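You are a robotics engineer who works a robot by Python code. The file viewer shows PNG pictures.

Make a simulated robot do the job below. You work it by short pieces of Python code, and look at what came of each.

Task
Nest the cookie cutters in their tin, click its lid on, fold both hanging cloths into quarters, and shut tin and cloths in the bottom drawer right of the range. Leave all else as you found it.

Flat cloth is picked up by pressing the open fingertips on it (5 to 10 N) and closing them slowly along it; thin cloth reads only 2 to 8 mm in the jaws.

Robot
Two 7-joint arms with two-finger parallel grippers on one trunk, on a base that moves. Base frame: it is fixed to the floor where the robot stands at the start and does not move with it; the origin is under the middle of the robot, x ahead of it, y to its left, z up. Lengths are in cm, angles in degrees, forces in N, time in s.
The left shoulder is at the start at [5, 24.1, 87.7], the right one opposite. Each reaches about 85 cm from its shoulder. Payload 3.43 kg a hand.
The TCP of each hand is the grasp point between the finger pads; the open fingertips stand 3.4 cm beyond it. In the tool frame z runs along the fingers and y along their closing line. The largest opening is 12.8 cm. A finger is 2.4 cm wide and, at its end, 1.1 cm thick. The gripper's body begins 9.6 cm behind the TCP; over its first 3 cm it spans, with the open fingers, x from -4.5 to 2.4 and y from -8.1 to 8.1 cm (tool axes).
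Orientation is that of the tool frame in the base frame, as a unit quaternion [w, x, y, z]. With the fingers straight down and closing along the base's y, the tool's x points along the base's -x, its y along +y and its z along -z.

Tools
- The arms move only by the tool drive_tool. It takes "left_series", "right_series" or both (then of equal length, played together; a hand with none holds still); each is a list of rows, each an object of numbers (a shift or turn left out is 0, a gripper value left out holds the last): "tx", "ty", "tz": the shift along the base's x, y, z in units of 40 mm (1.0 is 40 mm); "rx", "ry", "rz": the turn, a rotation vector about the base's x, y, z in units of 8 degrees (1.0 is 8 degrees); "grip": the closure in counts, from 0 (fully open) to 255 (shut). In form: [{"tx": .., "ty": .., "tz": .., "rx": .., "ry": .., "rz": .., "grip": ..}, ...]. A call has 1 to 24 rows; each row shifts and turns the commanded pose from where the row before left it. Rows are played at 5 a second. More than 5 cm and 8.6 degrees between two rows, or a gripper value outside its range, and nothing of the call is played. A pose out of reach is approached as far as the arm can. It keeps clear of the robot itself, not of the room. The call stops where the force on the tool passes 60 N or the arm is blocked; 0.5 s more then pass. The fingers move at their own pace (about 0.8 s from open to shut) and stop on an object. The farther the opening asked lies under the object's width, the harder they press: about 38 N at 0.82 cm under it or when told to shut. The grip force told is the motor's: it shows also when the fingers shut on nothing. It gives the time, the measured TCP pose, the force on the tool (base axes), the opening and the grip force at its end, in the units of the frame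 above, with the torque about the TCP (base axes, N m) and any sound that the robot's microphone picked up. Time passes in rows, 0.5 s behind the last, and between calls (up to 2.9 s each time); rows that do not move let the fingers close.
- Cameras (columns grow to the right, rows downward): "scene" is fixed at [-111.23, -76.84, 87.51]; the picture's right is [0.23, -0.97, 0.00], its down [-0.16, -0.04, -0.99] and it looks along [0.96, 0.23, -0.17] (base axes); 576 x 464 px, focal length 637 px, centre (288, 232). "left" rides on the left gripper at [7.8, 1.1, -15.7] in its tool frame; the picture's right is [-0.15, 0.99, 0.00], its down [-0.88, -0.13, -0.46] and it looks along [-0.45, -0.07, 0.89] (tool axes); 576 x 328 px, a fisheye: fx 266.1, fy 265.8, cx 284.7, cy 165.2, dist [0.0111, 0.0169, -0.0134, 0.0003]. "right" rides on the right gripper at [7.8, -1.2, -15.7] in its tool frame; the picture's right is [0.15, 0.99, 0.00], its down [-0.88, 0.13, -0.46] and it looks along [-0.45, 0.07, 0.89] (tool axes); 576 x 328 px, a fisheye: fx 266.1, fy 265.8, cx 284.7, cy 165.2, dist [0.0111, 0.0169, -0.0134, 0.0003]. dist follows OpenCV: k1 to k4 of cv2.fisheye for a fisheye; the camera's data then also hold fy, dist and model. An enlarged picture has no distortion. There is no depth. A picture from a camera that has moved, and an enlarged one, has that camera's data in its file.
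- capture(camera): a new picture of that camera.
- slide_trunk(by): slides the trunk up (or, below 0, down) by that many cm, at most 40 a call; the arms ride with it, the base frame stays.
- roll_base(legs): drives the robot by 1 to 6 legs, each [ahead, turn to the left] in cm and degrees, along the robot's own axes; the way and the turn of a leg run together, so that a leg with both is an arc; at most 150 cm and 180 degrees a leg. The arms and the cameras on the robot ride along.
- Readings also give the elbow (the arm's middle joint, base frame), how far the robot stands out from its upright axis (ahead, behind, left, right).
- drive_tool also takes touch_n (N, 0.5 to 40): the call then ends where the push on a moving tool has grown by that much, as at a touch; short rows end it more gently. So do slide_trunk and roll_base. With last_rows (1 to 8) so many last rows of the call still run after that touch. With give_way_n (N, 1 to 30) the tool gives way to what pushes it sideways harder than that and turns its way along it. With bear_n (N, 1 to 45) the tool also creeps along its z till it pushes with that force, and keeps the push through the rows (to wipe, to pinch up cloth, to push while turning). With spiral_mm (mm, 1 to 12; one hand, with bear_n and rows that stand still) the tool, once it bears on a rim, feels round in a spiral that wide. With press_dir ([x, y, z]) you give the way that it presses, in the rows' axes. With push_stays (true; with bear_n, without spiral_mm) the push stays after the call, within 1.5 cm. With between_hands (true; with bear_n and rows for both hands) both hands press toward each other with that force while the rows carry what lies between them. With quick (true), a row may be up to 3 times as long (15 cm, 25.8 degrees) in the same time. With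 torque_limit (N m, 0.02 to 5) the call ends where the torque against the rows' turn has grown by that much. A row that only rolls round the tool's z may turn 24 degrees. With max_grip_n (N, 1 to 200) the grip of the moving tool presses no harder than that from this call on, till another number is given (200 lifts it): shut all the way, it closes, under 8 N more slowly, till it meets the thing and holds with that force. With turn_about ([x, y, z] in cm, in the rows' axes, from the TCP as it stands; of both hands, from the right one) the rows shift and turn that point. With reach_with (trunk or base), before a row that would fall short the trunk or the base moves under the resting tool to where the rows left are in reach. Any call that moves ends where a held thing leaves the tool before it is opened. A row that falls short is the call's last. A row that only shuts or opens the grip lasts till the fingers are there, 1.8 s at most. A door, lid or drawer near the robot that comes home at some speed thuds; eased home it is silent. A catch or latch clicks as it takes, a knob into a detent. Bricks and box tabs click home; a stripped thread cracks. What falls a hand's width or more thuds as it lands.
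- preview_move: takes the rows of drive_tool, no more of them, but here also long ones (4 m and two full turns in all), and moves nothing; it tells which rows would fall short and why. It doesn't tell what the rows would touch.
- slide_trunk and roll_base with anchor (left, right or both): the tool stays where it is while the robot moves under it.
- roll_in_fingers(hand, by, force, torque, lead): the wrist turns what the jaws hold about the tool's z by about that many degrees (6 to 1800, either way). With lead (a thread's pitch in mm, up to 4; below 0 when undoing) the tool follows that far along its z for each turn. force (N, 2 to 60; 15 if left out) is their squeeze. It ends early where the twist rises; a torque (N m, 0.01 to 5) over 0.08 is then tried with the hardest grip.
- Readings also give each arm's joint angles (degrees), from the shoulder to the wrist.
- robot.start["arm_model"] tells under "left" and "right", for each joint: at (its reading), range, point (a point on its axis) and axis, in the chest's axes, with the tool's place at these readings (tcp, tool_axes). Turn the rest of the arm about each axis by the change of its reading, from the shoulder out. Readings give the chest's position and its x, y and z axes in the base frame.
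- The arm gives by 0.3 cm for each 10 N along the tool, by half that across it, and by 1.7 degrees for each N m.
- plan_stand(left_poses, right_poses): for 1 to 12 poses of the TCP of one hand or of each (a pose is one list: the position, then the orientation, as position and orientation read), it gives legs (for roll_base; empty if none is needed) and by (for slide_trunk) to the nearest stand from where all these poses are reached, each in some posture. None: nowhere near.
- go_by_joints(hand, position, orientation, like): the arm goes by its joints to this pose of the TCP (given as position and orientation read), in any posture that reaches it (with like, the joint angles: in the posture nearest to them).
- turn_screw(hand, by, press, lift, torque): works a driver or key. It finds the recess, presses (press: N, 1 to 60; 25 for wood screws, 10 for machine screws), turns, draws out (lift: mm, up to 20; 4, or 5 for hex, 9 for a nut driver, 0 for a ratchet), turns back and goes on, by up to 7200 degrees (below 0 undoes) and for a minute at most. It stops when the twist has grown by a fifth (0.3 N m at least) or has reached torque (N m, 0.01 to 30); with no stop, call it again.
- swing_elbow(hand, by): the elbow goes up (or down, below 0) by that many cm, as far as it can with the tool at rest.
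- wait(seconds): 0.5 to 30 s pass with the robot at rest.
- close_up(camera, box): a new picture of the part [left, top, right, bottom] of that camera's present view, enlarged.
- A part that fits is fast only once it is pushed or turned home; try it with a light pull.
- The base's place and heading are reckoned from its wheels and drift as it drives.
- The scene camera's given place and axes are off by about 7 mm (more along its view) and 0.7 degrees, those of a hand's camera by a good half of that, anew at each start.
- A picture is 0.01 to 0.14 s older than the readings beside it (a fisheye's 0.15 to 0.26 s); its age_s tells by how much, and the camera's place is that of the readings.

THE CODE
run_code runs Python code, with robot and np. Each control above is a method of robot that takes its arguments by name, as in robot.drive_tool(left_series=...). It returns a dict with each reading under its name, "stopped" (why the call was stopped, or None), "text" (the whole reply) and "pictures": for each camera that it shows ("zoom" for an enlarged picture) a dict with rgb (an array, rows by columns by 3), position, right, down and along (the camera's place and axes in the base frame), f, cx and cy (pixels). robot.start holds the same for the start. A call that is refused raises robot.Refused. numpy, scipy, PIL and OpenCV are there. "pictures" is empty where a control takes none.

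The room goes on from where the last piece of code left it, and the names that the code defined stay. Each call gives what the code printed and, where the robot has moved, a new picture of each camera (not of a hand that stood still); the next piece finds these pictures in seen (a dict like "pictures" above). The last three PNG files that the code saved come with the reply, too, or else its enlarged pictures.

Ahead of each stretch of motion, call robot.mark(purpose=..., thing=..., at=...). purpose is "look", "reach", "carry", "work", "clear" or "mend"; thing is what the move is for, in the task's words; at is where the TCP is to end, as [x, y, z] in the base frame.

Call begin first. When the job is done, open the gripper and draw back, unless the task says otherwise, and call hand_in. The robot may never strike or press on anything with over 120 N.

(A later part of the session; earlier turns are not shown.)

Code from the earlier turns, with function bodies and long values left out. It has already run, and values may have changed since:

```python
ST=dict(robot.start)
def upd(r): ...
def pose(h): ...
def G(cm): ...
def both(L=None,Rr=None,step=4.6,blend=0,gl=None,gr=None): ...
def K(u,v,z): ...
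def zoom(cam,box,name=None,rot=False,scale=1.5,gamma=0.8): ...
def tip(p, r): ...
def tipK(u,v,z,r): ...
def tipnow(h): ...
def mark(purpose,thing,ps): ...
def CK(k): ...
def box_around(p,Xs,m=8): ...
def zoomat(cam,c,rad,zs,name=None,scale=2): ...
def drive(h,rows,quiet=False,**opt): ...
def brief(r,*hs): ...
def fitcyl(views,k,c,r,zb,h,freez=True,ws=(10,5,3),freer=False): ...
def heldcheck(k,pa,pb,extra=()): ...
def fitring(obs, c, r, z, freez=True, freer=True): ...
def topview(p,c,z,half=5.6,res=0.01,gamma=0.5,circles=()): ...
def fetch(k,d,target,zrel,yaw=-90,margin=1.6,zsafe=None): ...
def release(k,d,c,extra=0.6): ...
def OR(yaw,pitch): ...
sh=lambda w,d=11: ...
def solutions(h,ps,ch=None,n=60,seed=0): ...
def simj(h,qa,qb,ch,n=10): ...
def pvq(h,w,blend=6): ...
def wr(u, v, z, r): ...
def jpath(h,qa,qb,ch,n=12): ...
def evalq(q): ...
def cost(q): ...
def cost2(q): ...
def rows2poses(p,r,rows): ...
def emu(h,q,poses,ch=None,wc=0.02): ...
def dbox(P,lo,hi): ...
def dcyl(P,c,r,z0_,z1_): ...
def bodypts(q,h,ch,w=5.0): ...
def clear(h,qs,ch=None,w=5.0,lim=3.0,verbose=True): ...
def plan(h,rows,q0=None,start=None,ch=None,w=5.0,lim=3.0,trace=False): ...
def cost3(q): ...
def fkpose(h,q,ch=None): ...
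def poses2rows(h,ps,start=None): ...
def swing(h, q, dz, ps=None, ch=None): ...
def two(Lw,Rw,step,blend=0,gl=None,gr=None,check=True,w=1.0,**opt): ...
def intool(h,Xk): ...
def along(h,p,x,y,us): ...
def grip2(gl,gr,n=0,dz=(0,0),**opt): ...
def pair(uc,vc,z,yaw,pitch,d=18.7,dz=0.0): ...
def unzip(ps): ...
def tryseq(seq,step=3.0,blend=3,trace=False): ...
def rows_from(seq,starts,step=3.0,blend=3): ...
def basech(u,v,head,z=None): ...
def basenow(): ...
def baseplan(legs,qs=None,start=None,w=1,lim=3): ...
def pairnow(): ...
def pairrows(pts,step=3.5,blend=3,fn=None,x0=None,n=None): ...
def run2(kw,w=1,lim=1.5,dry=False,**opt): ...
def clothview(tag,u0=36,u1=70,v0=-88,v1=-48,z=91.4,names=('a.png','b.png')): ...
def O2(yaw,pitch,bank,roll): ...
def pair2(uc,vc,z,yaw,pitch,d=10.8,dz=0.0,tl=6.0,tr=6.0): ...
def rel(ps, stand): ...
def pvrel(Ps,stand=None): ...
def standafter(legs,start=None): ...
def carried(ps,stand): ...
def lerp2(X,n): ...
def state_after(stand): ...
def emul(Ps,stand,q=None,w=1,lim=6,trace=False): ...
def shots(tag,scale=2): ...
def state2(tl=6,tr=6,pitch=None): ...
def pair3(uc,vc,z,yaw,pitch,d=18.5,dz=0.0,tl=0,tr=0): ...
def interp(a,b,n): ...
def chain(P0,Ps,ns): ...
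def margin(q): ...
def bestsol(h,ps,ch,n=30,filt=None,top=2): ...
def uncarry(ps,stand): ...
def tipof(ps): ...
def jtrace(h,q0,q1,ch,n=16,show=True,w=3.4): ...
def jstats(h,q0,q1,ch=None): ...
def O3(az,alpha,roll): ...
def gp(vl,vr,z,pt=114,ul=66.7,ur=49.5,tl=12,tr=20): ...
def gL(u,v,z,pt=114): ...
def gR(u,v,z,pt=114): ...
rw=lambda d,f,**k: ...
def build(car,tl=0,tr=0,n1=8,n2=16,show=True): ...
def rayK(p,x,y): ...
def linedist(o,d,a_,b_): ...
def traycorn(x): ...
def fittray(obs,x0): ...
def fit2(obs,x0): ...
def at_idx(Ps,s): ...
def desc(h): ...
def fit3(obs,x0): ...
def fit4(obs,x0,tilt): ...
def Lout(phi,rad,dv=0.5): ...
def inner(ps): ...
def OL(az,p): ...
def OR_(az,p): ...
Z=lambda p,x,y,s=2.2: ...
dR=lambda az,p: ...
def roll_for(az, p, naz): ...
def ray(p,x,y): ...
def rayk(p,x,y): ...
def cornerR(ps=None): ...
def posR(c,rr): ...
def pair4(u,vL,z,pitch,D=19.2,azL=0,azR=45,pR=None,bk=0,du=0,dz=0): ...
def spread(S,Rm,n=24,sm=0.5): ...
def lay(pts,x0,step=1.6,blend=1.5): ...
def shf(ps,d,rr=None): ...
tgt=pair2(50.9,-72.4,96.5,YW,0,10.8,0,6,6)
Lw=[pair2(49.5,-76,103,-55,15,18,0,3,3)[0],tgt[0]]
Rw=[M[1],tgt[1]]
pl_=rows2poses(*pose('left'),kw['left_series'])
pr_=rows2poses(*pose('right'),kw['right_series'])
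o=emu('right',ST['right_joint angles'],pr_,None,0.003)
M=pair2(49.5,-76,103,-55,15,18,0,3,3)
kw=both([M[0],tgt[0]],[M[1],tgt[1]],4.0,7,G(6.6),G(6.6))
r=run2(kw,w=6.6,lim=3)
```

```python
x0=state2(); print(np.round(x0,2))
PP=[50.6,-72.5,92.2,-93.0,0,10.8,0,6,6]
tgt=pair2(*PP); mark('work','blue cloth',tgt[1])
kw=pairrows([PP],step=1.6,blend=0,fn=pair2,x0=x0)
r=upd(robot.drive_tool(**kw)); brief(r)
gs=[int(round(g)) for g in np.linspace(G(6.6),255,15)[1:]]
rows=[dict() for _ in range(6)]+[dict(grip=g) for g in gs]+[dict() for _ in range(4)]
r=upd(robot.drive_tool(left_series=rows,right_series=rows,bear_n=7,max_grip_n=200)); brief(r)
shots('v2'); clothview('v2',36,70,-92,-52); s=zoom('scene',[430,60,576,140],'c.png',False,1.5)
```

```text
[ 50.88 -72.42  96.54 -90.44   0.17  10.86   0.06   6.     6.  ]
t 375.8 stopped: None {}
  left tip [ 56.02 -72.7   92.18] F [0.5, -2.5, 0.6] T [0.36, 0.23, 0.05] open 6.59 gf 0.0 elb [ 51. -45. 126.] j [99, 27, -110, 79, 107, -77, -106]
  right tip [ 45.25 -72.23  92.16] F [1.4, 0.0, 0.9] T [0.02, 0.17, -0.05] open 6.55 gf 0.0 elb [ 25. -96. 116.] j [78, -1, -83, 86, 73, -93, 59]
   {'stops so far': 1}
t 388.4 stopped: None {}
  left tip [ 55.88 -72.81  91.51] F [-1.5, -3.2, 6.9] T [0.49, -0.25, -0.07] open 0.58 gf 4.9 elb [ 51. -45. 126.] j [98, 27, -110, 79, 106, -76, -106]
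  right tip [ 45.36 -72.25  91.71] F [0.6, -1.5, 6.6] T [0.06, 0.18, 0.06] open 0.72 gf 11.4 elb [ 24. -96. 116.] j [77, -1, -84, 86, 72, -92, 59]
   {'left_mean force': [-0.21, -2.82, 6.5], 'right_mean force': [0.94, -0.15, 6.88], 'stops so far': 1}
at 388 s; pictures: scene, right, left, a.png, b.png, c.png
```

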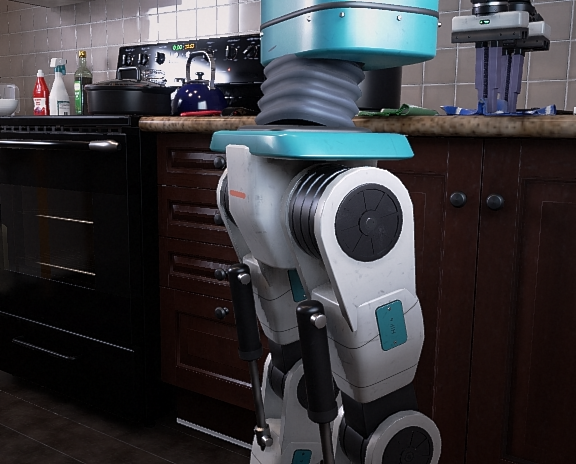

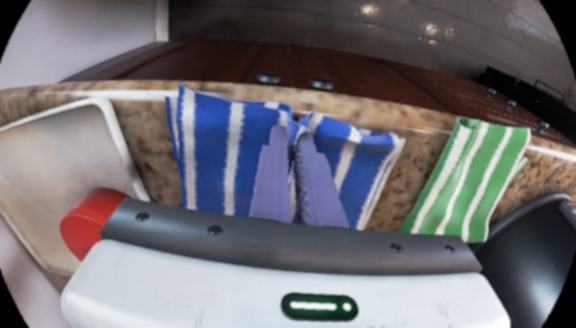

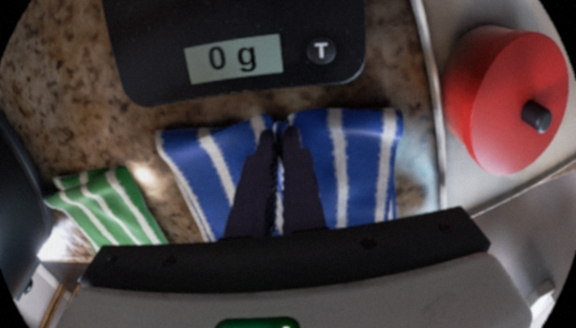

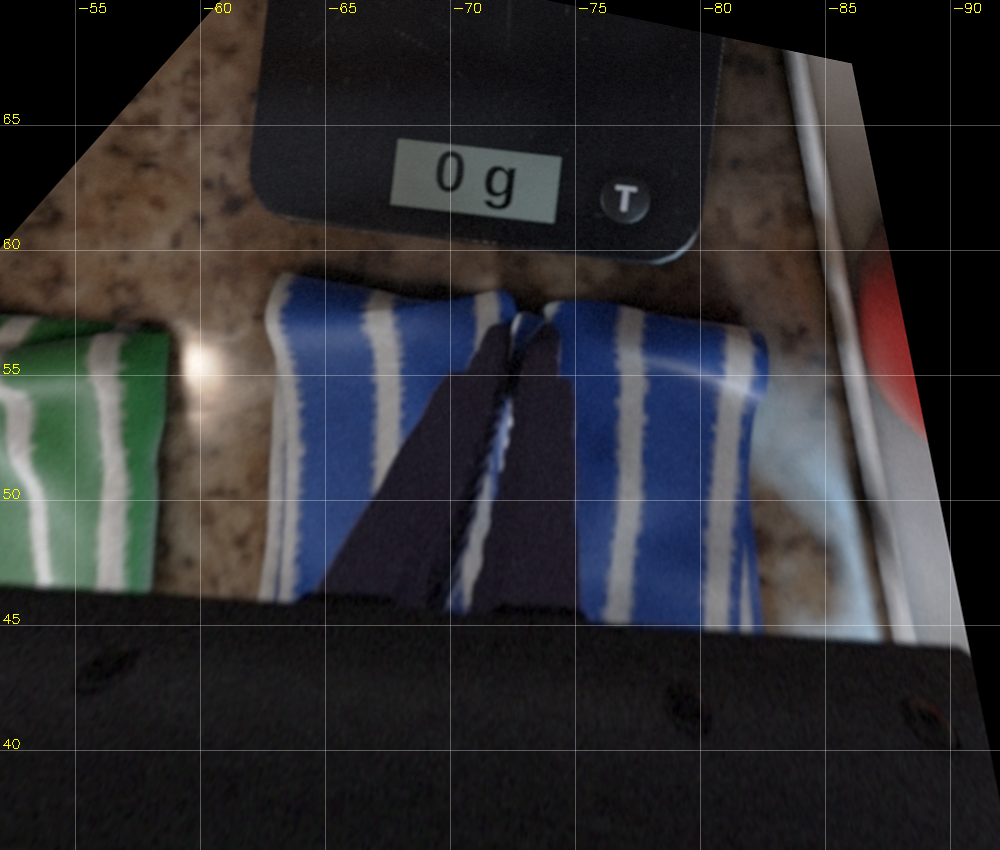

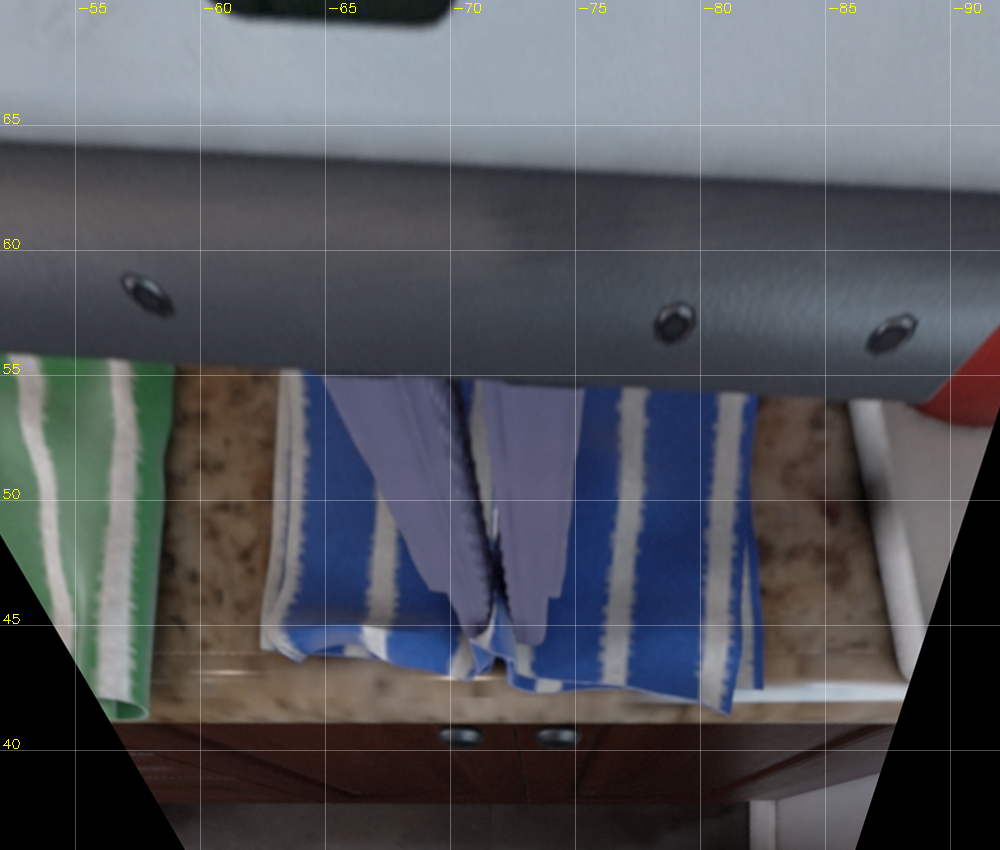

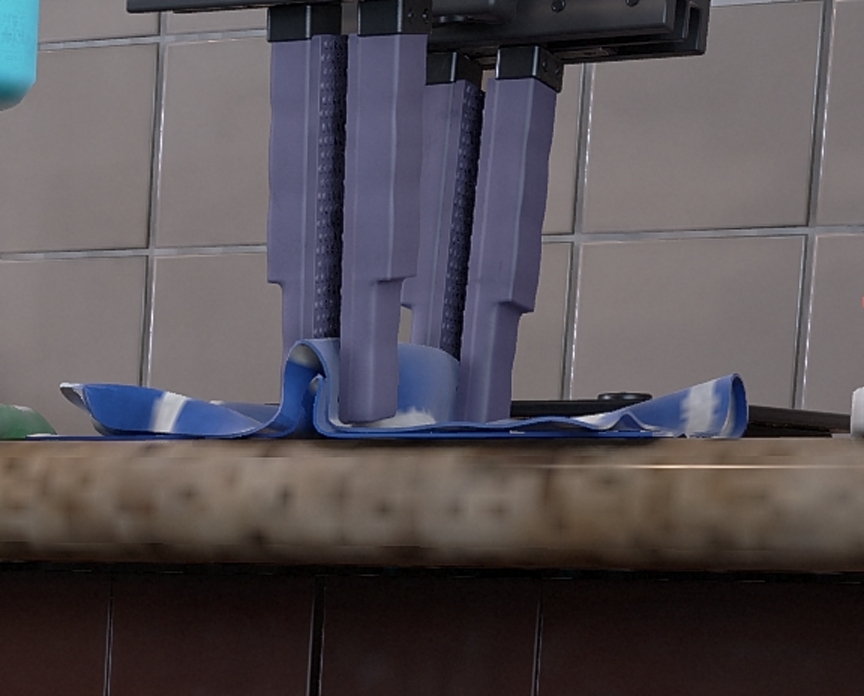

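```python
tgt=pair2(50.6,-72.5,104.5,-93.0,0,10.8,0,6,6); mark('work','blue cloth',tgt[1])
rows=[dict(grip=255),dict(),dict(),dict(tz=0.08),dict(tz=0.16),dict(tz=0.24),dict(tz=0.24),dict(tz=0.2),dict(tz=0.1)]
r=upd(robot.drive_tool(left_series=rows,right_series=rows)); brief(r)
shots('v3'); s=zoom('scene',[430,40,576,140],'c.png',False,1.5)
```

```text
t 391.3 stopped: None {}
  left tip [ 55.87 -72.74  95.12] F [0.4, -2.6, -1.8] T [0.5, 0.1, -0.1] open 0.36 gf 38.3 elb [ 51. -44. 127.] j [101, 28, -108, 80, 108, -81, -105]
  right tip [ 45.29 -72.22  95.45] F [0.4, -0.8, -0.2] T [0.06, -0.11, 0.05] open 0.36 gf 38.1 elb [ 25. -96. 118.] j [80, -1, -80, 87, 75, -96, 60]
   {'stops so far': 1}
at 391 s; pictures: scene, right, left, a.png, b.png, c.png
```

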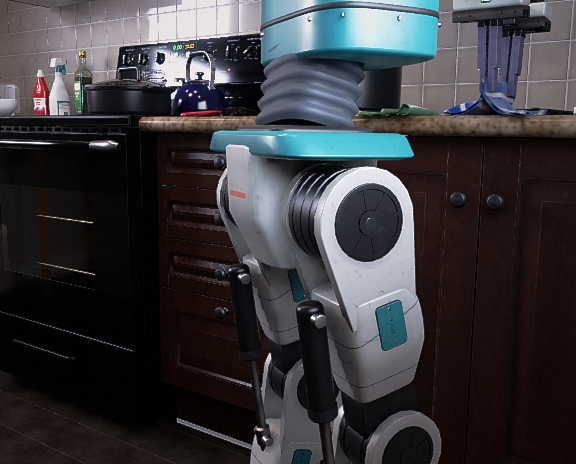

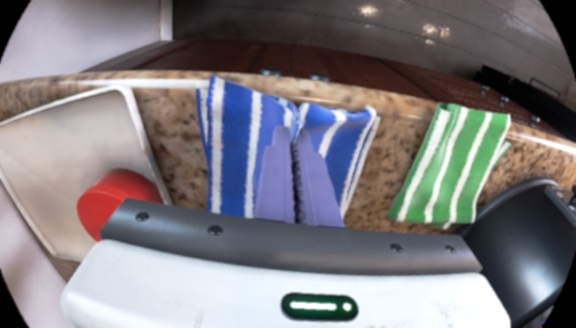

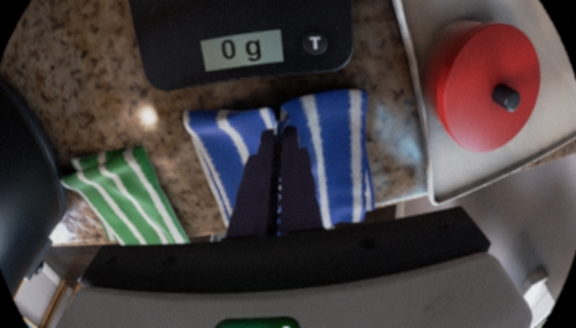

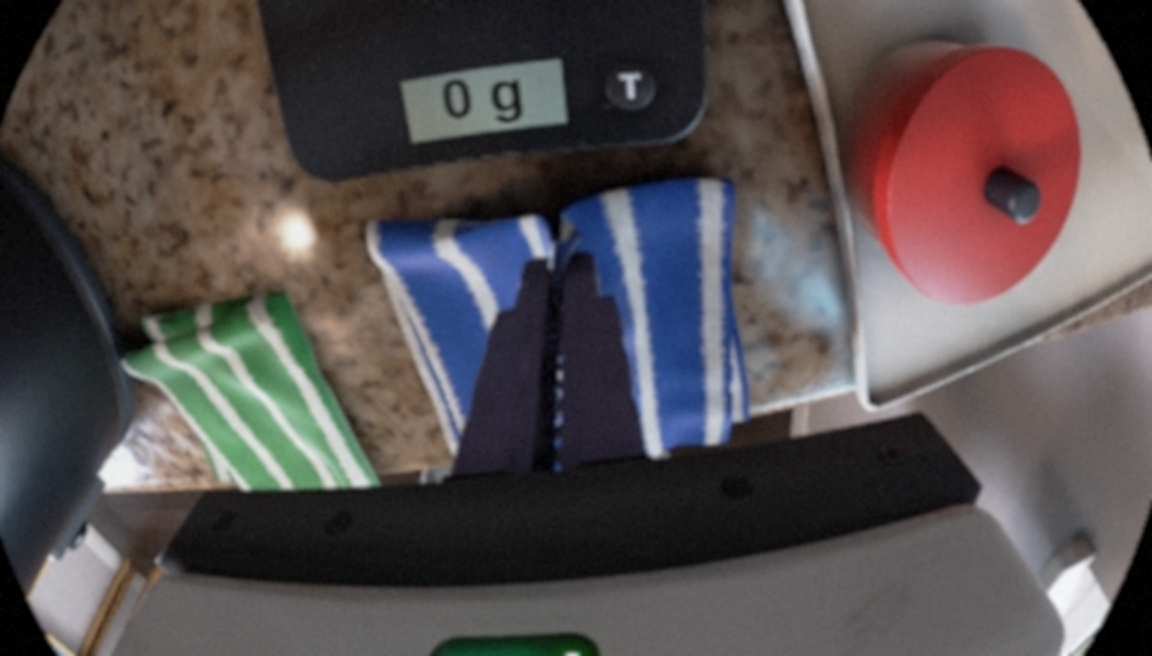

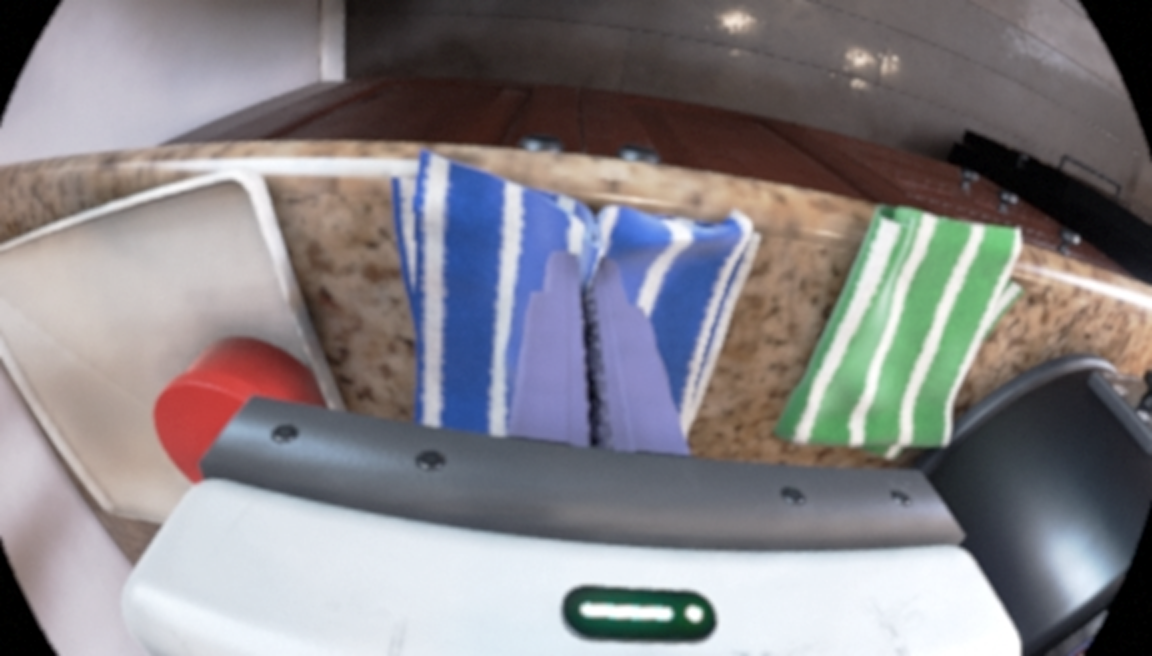

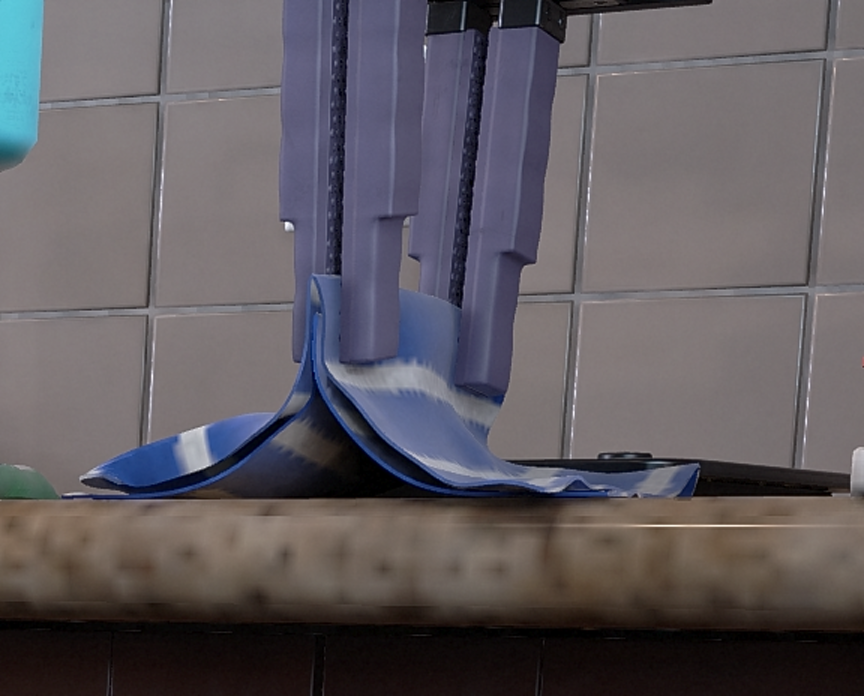

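```python
x0=state2(); print(np.round(x0,2)); d=x0[5]
pts=[[50.2,-72.4,104.3,-92,0,d,0,6,6],[48.2,-61.5,104.0,-90,-12,d,0,6,6]]
mark('work','blue cloth',pair2(*pts[-1])[1])
kw=pairrows(pts,step=2.2,blend=4,fn=pair2,x0=x0); print(len(kw['left_series']))
r=run2(kw,lim=4)
if r: shots('v4'); s=zoom('scene',[390,20,560,140],'c.png',False,1.5)
```

```text
[ 50.58 -72.48  95.28 -92.78  -0.2   10.59  -0.33   6.     6.  ]
11
left 11 rows; max err 0.0 0.0 end q [ 113.   38. -108.   94.  112.  -98.  -98.] elbow [ 50. -38. 132.]
   left close: {}
right 11 rows; max err 0.0 0.0 end q [ 89.  -9. -75.  87.  87. -92.  67.] elbow [ 27. -93. 122.]
   right close: {}
  -> every row is in reach
t 394.0 stopped: None {}
  left tip [ 53.52 -61.52 104.03] F [0.4, -2.6, -1.1] T [0.43, 0.22, 0.04] open 0.36 gf 38.4 elb [ 50. -38. 132.] j [114, 38, -110, 94, 112, -97, -98]
  right tip [ 42.94 -61.45 103.99] F [2.4, 0.6, 0.0] T [-0.26, 0.28, 0.03] open 0.36 gf 38.0 elb [ 27. -92. 122.] j [87, -10, -73, 87, 85, -94, 67]
   {'stops so far': 1}
at 394 s; pictures: scene, right, left, a.png, b.png, c.png
```

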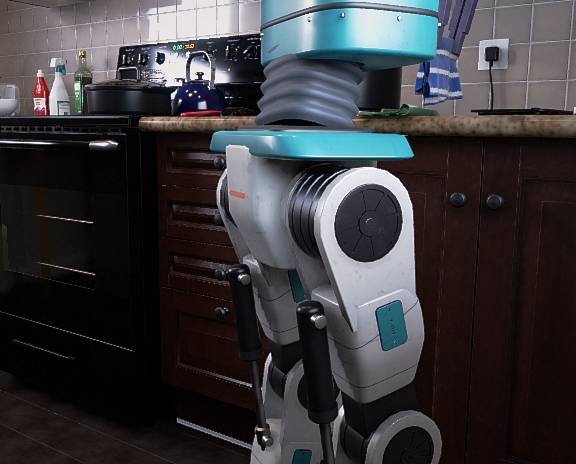

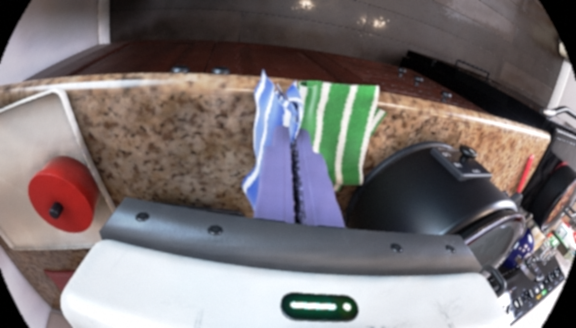

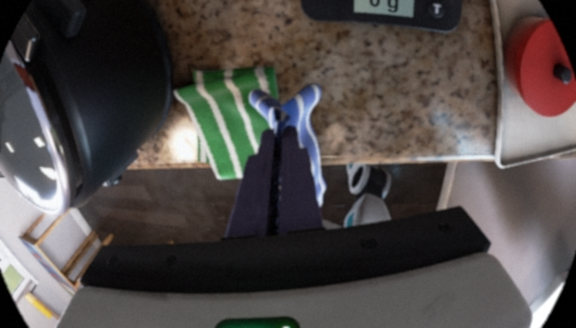

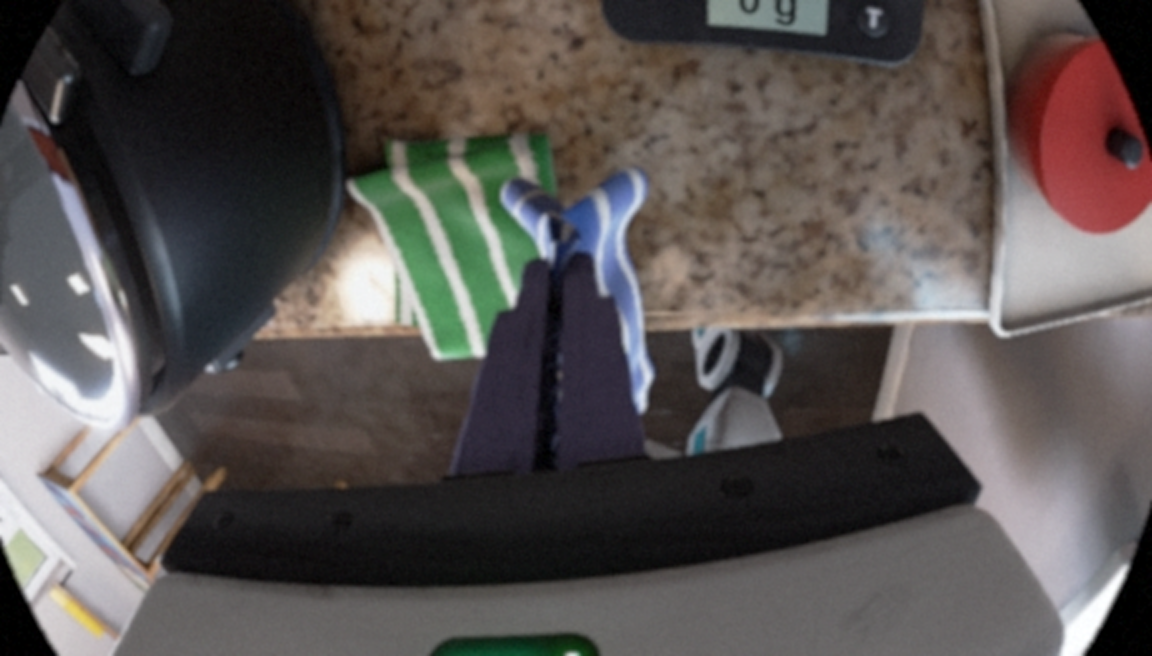

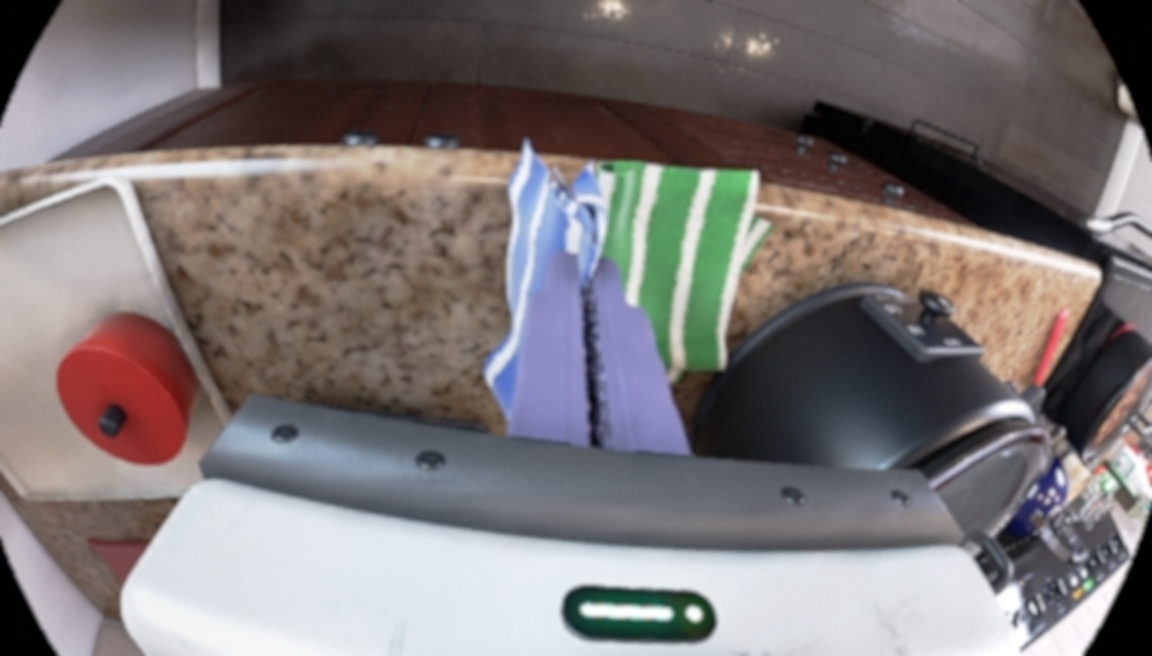

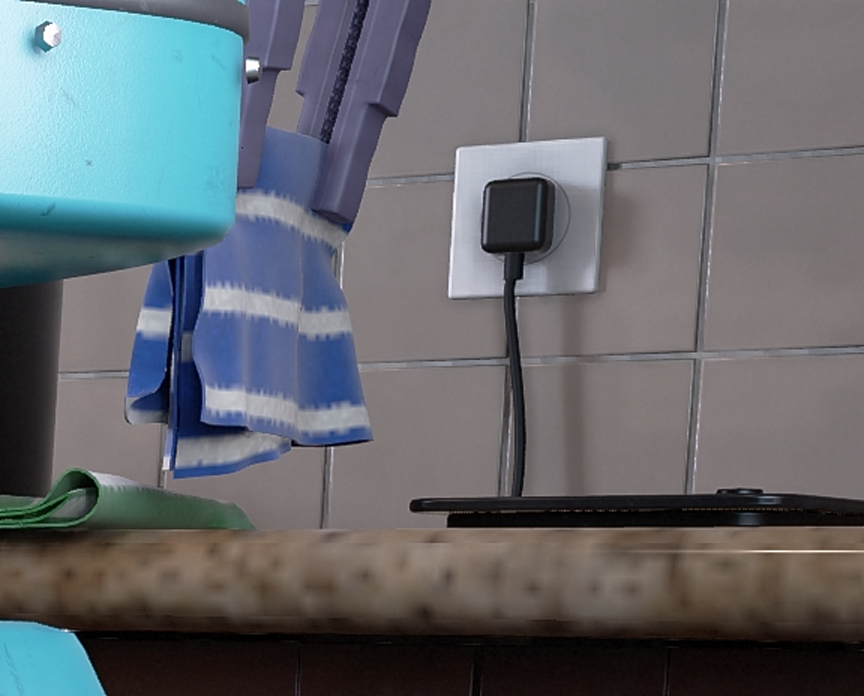

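```python
x0=state2(); print(np.round(x0,2))
pts=[[48.2,-62.3,102.3,-90,-24,d,0,6,6],[48.2,-67.2,99.2,-90,-38,d,0,6,6],[48.2,-71.3,97.6,-90,-34,d,0,6,6]]
mark('work','blue cloth',pair2(48.2,-74.3,93,-90,-29,d,0,6,6)[1])
kw=pairrows(pts,step=2.0,blend=2,fn=pair2,x0=x0); print(len(kw['left_series']))
r=run2(kw,lim=4)
if r:
    p=zoomat('right',K(45,-66,94),10,[91.3,98],'a.png',2); p=zoomat('left',K(53,-66,94),10,[91.3,98],'b.png',2); s=zoom('scene',[410,50,540,140],'c.png',False,1.5)
```

```text
[ 48.23 -61.49 104.01 -90.38 -11.77  10.58   0.04   6.     6.  ]
12
left 12 rows; max err 0.0 0.0 end q [  99.   -1. -118.   48.  112. -110. -105.] elbow [ 46. -59. 126.]
   left close: {}
right 12 rows; max err 0.0 0.0 end q [ 68.  19. -68.  97.  91. -78.  45.] elbow [  17. -104.  112.]
   right close: {}
  -> every row is in reach
t 397.2 stopped: None {}
  left tip [ 53.46 -71.26  97.56] F [0.9, -1.7, -0.5] T [0.42, 0.46, 0.28] open 0.32 gf 38.2 elb [ 46. -59. 126.] j [98, -1, -117, 48, 112, -111, -105]
  right tip [ 42.86 -71.32  97.57] F [3.9, 0.8, -1.3] T [0.03, 0.55, 0.31] open 0.36 gf 38.2 elb [  17. -104.  112.] j [67, 18, -66, 97, 90, -80, 45]
   {'stops so far': 1}
at 397 s; pictures: scene, right, left, a.png, b.png, c.png
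```

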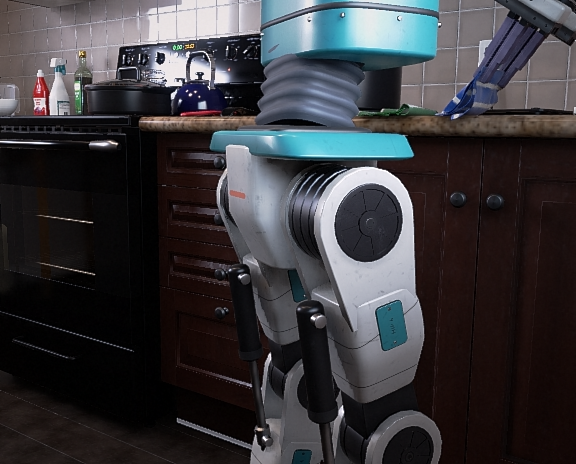

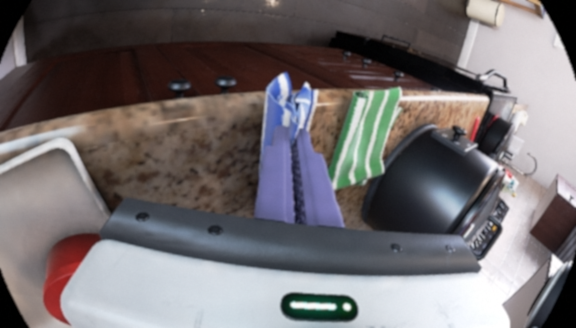

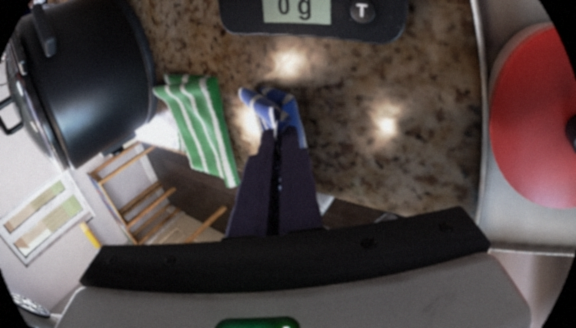

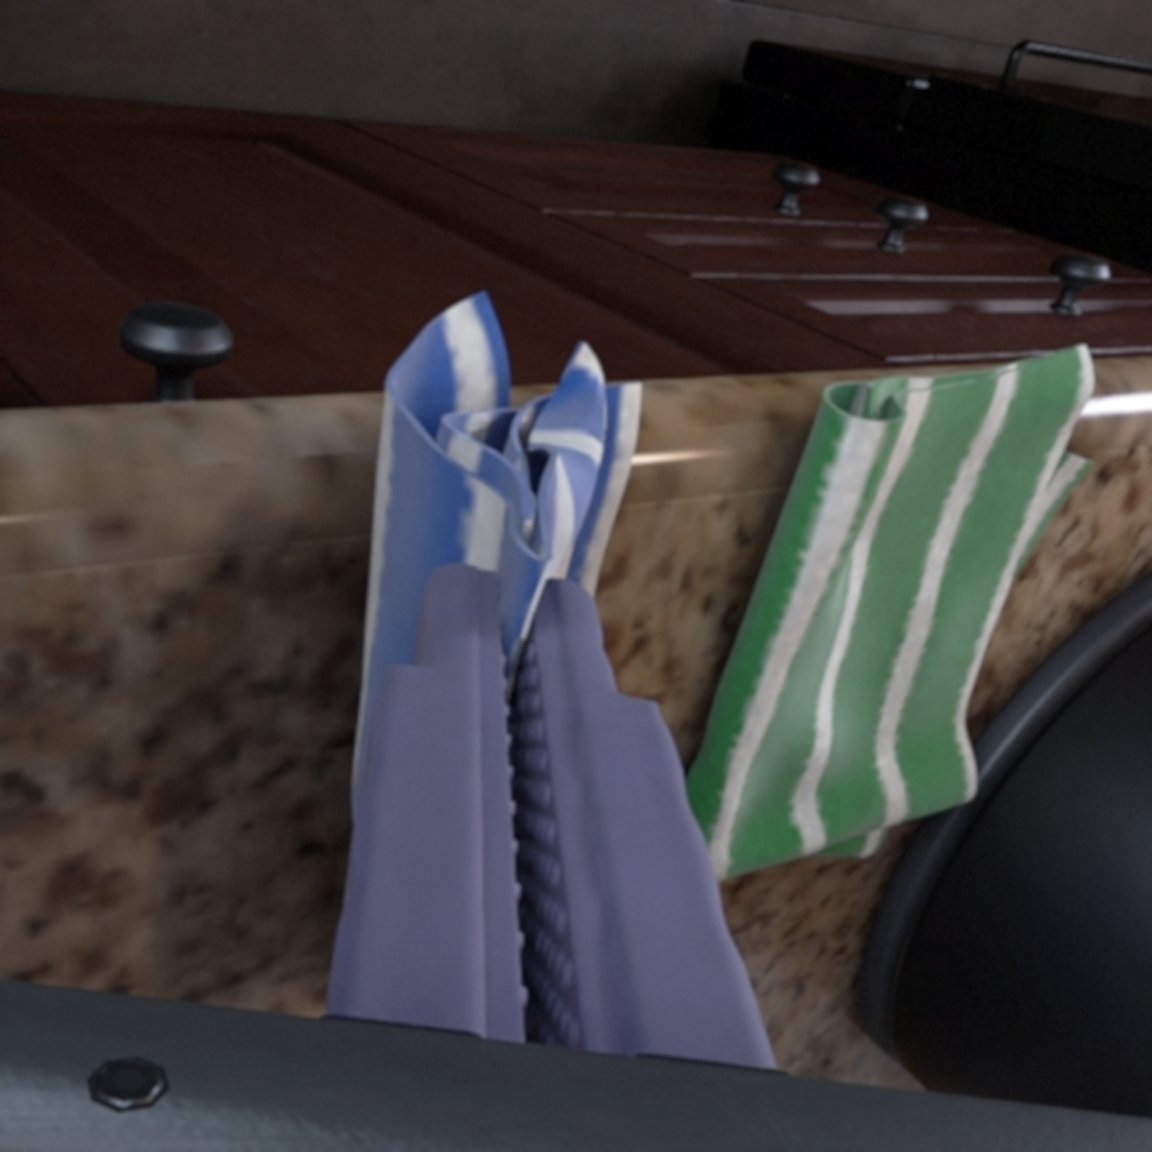

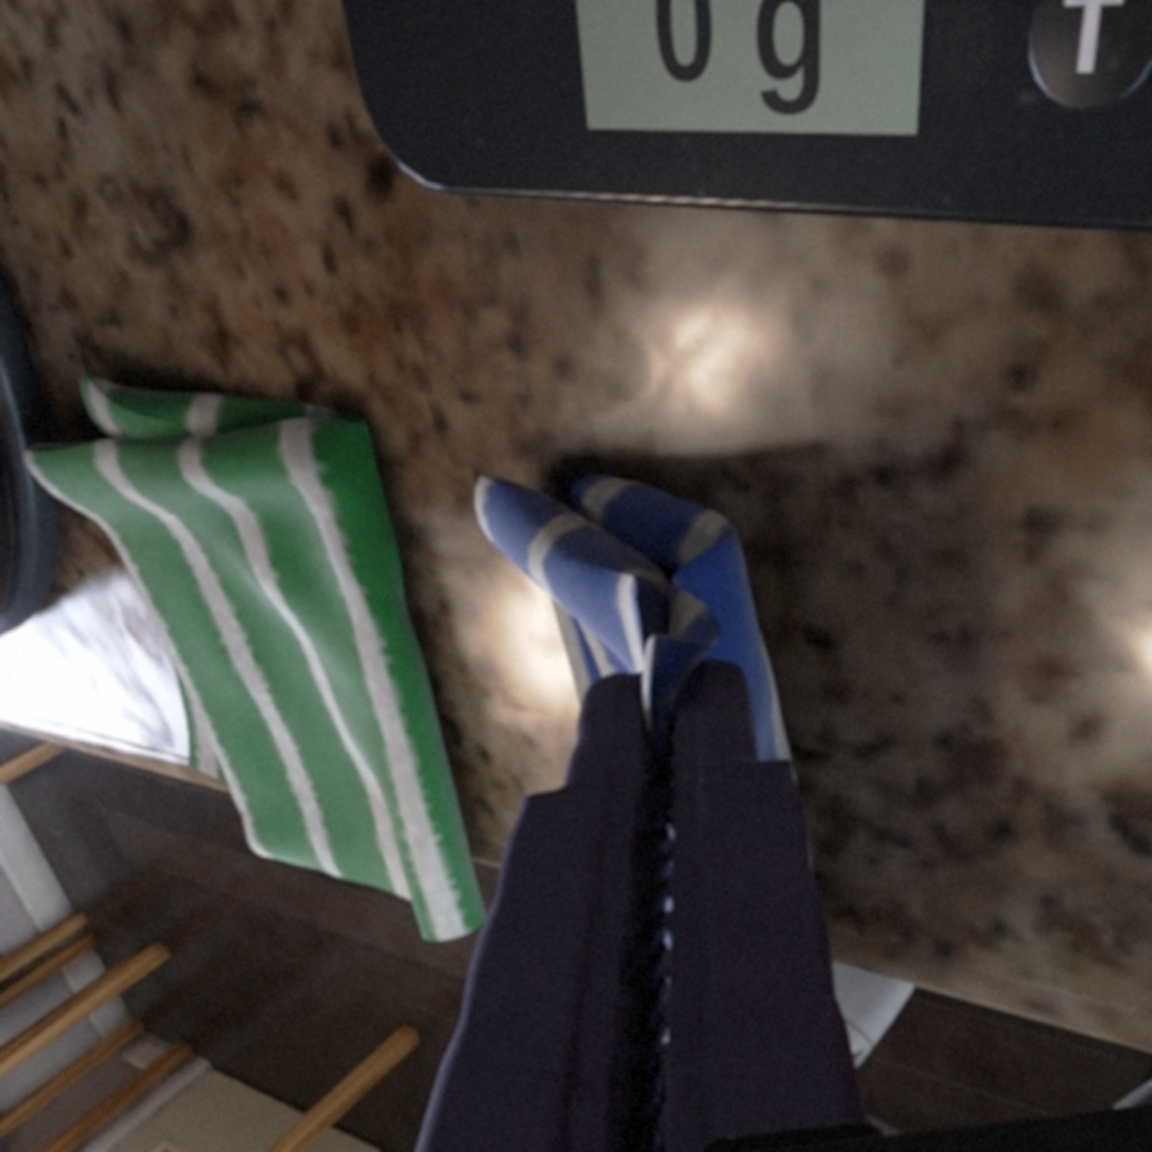

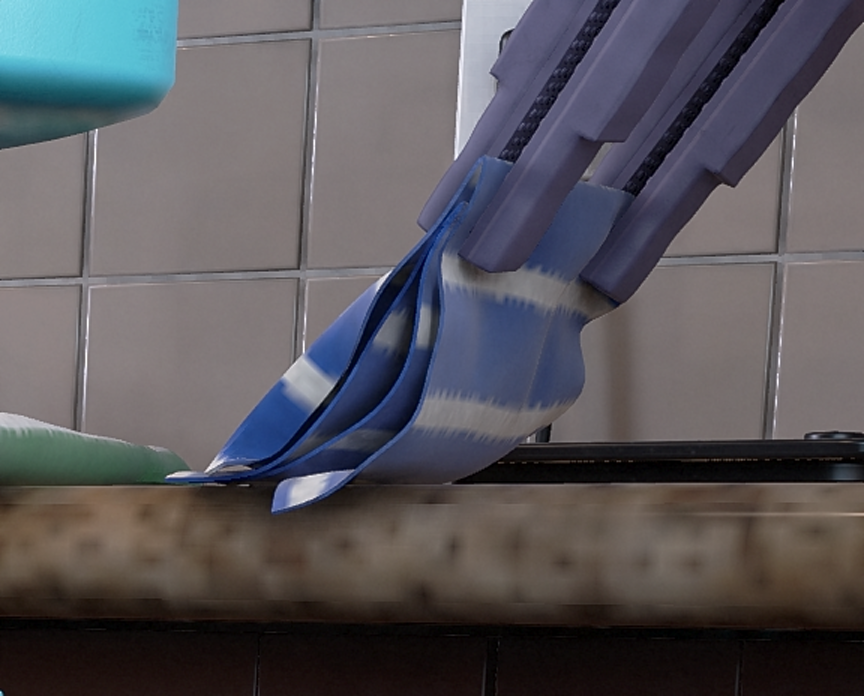

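```python
x0=state2(); print(np.round(x0,2))
pts=[[48.4,-74.3,95.3,-90,-29,d,0,6,6],[48.5,-75.6,93.0,-90,-26,d,0,6,6]]
kw=pairrows(pts,step=1.2,blend=1.2,fn=pair2,x0=x0); print(len(kw['left_series']))
r=run2(kw,lim=3.5)
if r:
    p=zoomat('right',K(45,-70,93),10,[91.3,96],'a.png',2); p=zoomat('left',K(53,-70,93),10,[91.3,96],'b.png',2); s=zoom('scene',[420,60,550,140],'c.png',False,1.5)
```

```text
[ 48.16 -71.29  97.57 -89.63 -34.08  10.6   -0.01   6.     6.  ]
7
left 7 rows; max err 0.0 0.0 end q [  93.   -4. -115.   41.  109. -103. -108.] elbow [ 45. -60. 123.]
   left close: {('body', 'tin'): (2.8, 6), ('fingers', 'counter'): (1.0, 6)}
right 7 rows; max err 0.0 0.0 end q [ 67.  20. -71.  95.  85. -80.  42.] elbow [  17. -105.  112.]
   right close: {('fingers', 'counter'): (1.0, 6)}
  -> every row is in reach
t 399.4 stopped: None {}
  left tip [ 53.83 -75.56  93.02] F [0.0, -1.4, 0.6] T [0.22, 0.11, -0.01] open 0.32 gf 37.9 elb [ 45. -60. 124.] j [93, -4, -115, 41, 109, -103, -107]
  right tip [ 43.25 -75.58  93.04] F [3.7, 1.2, -2.2] T [-0.05, 0.51, 0.29] open 0.36 gf 38.0 elb [  17. -105.  111.] j [67, 20, -70, 95, 84, -81, 42]
   {'stops so far': 1}
at 399 s; pictures: scene, right, left, a.png, b.png, c.png
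```

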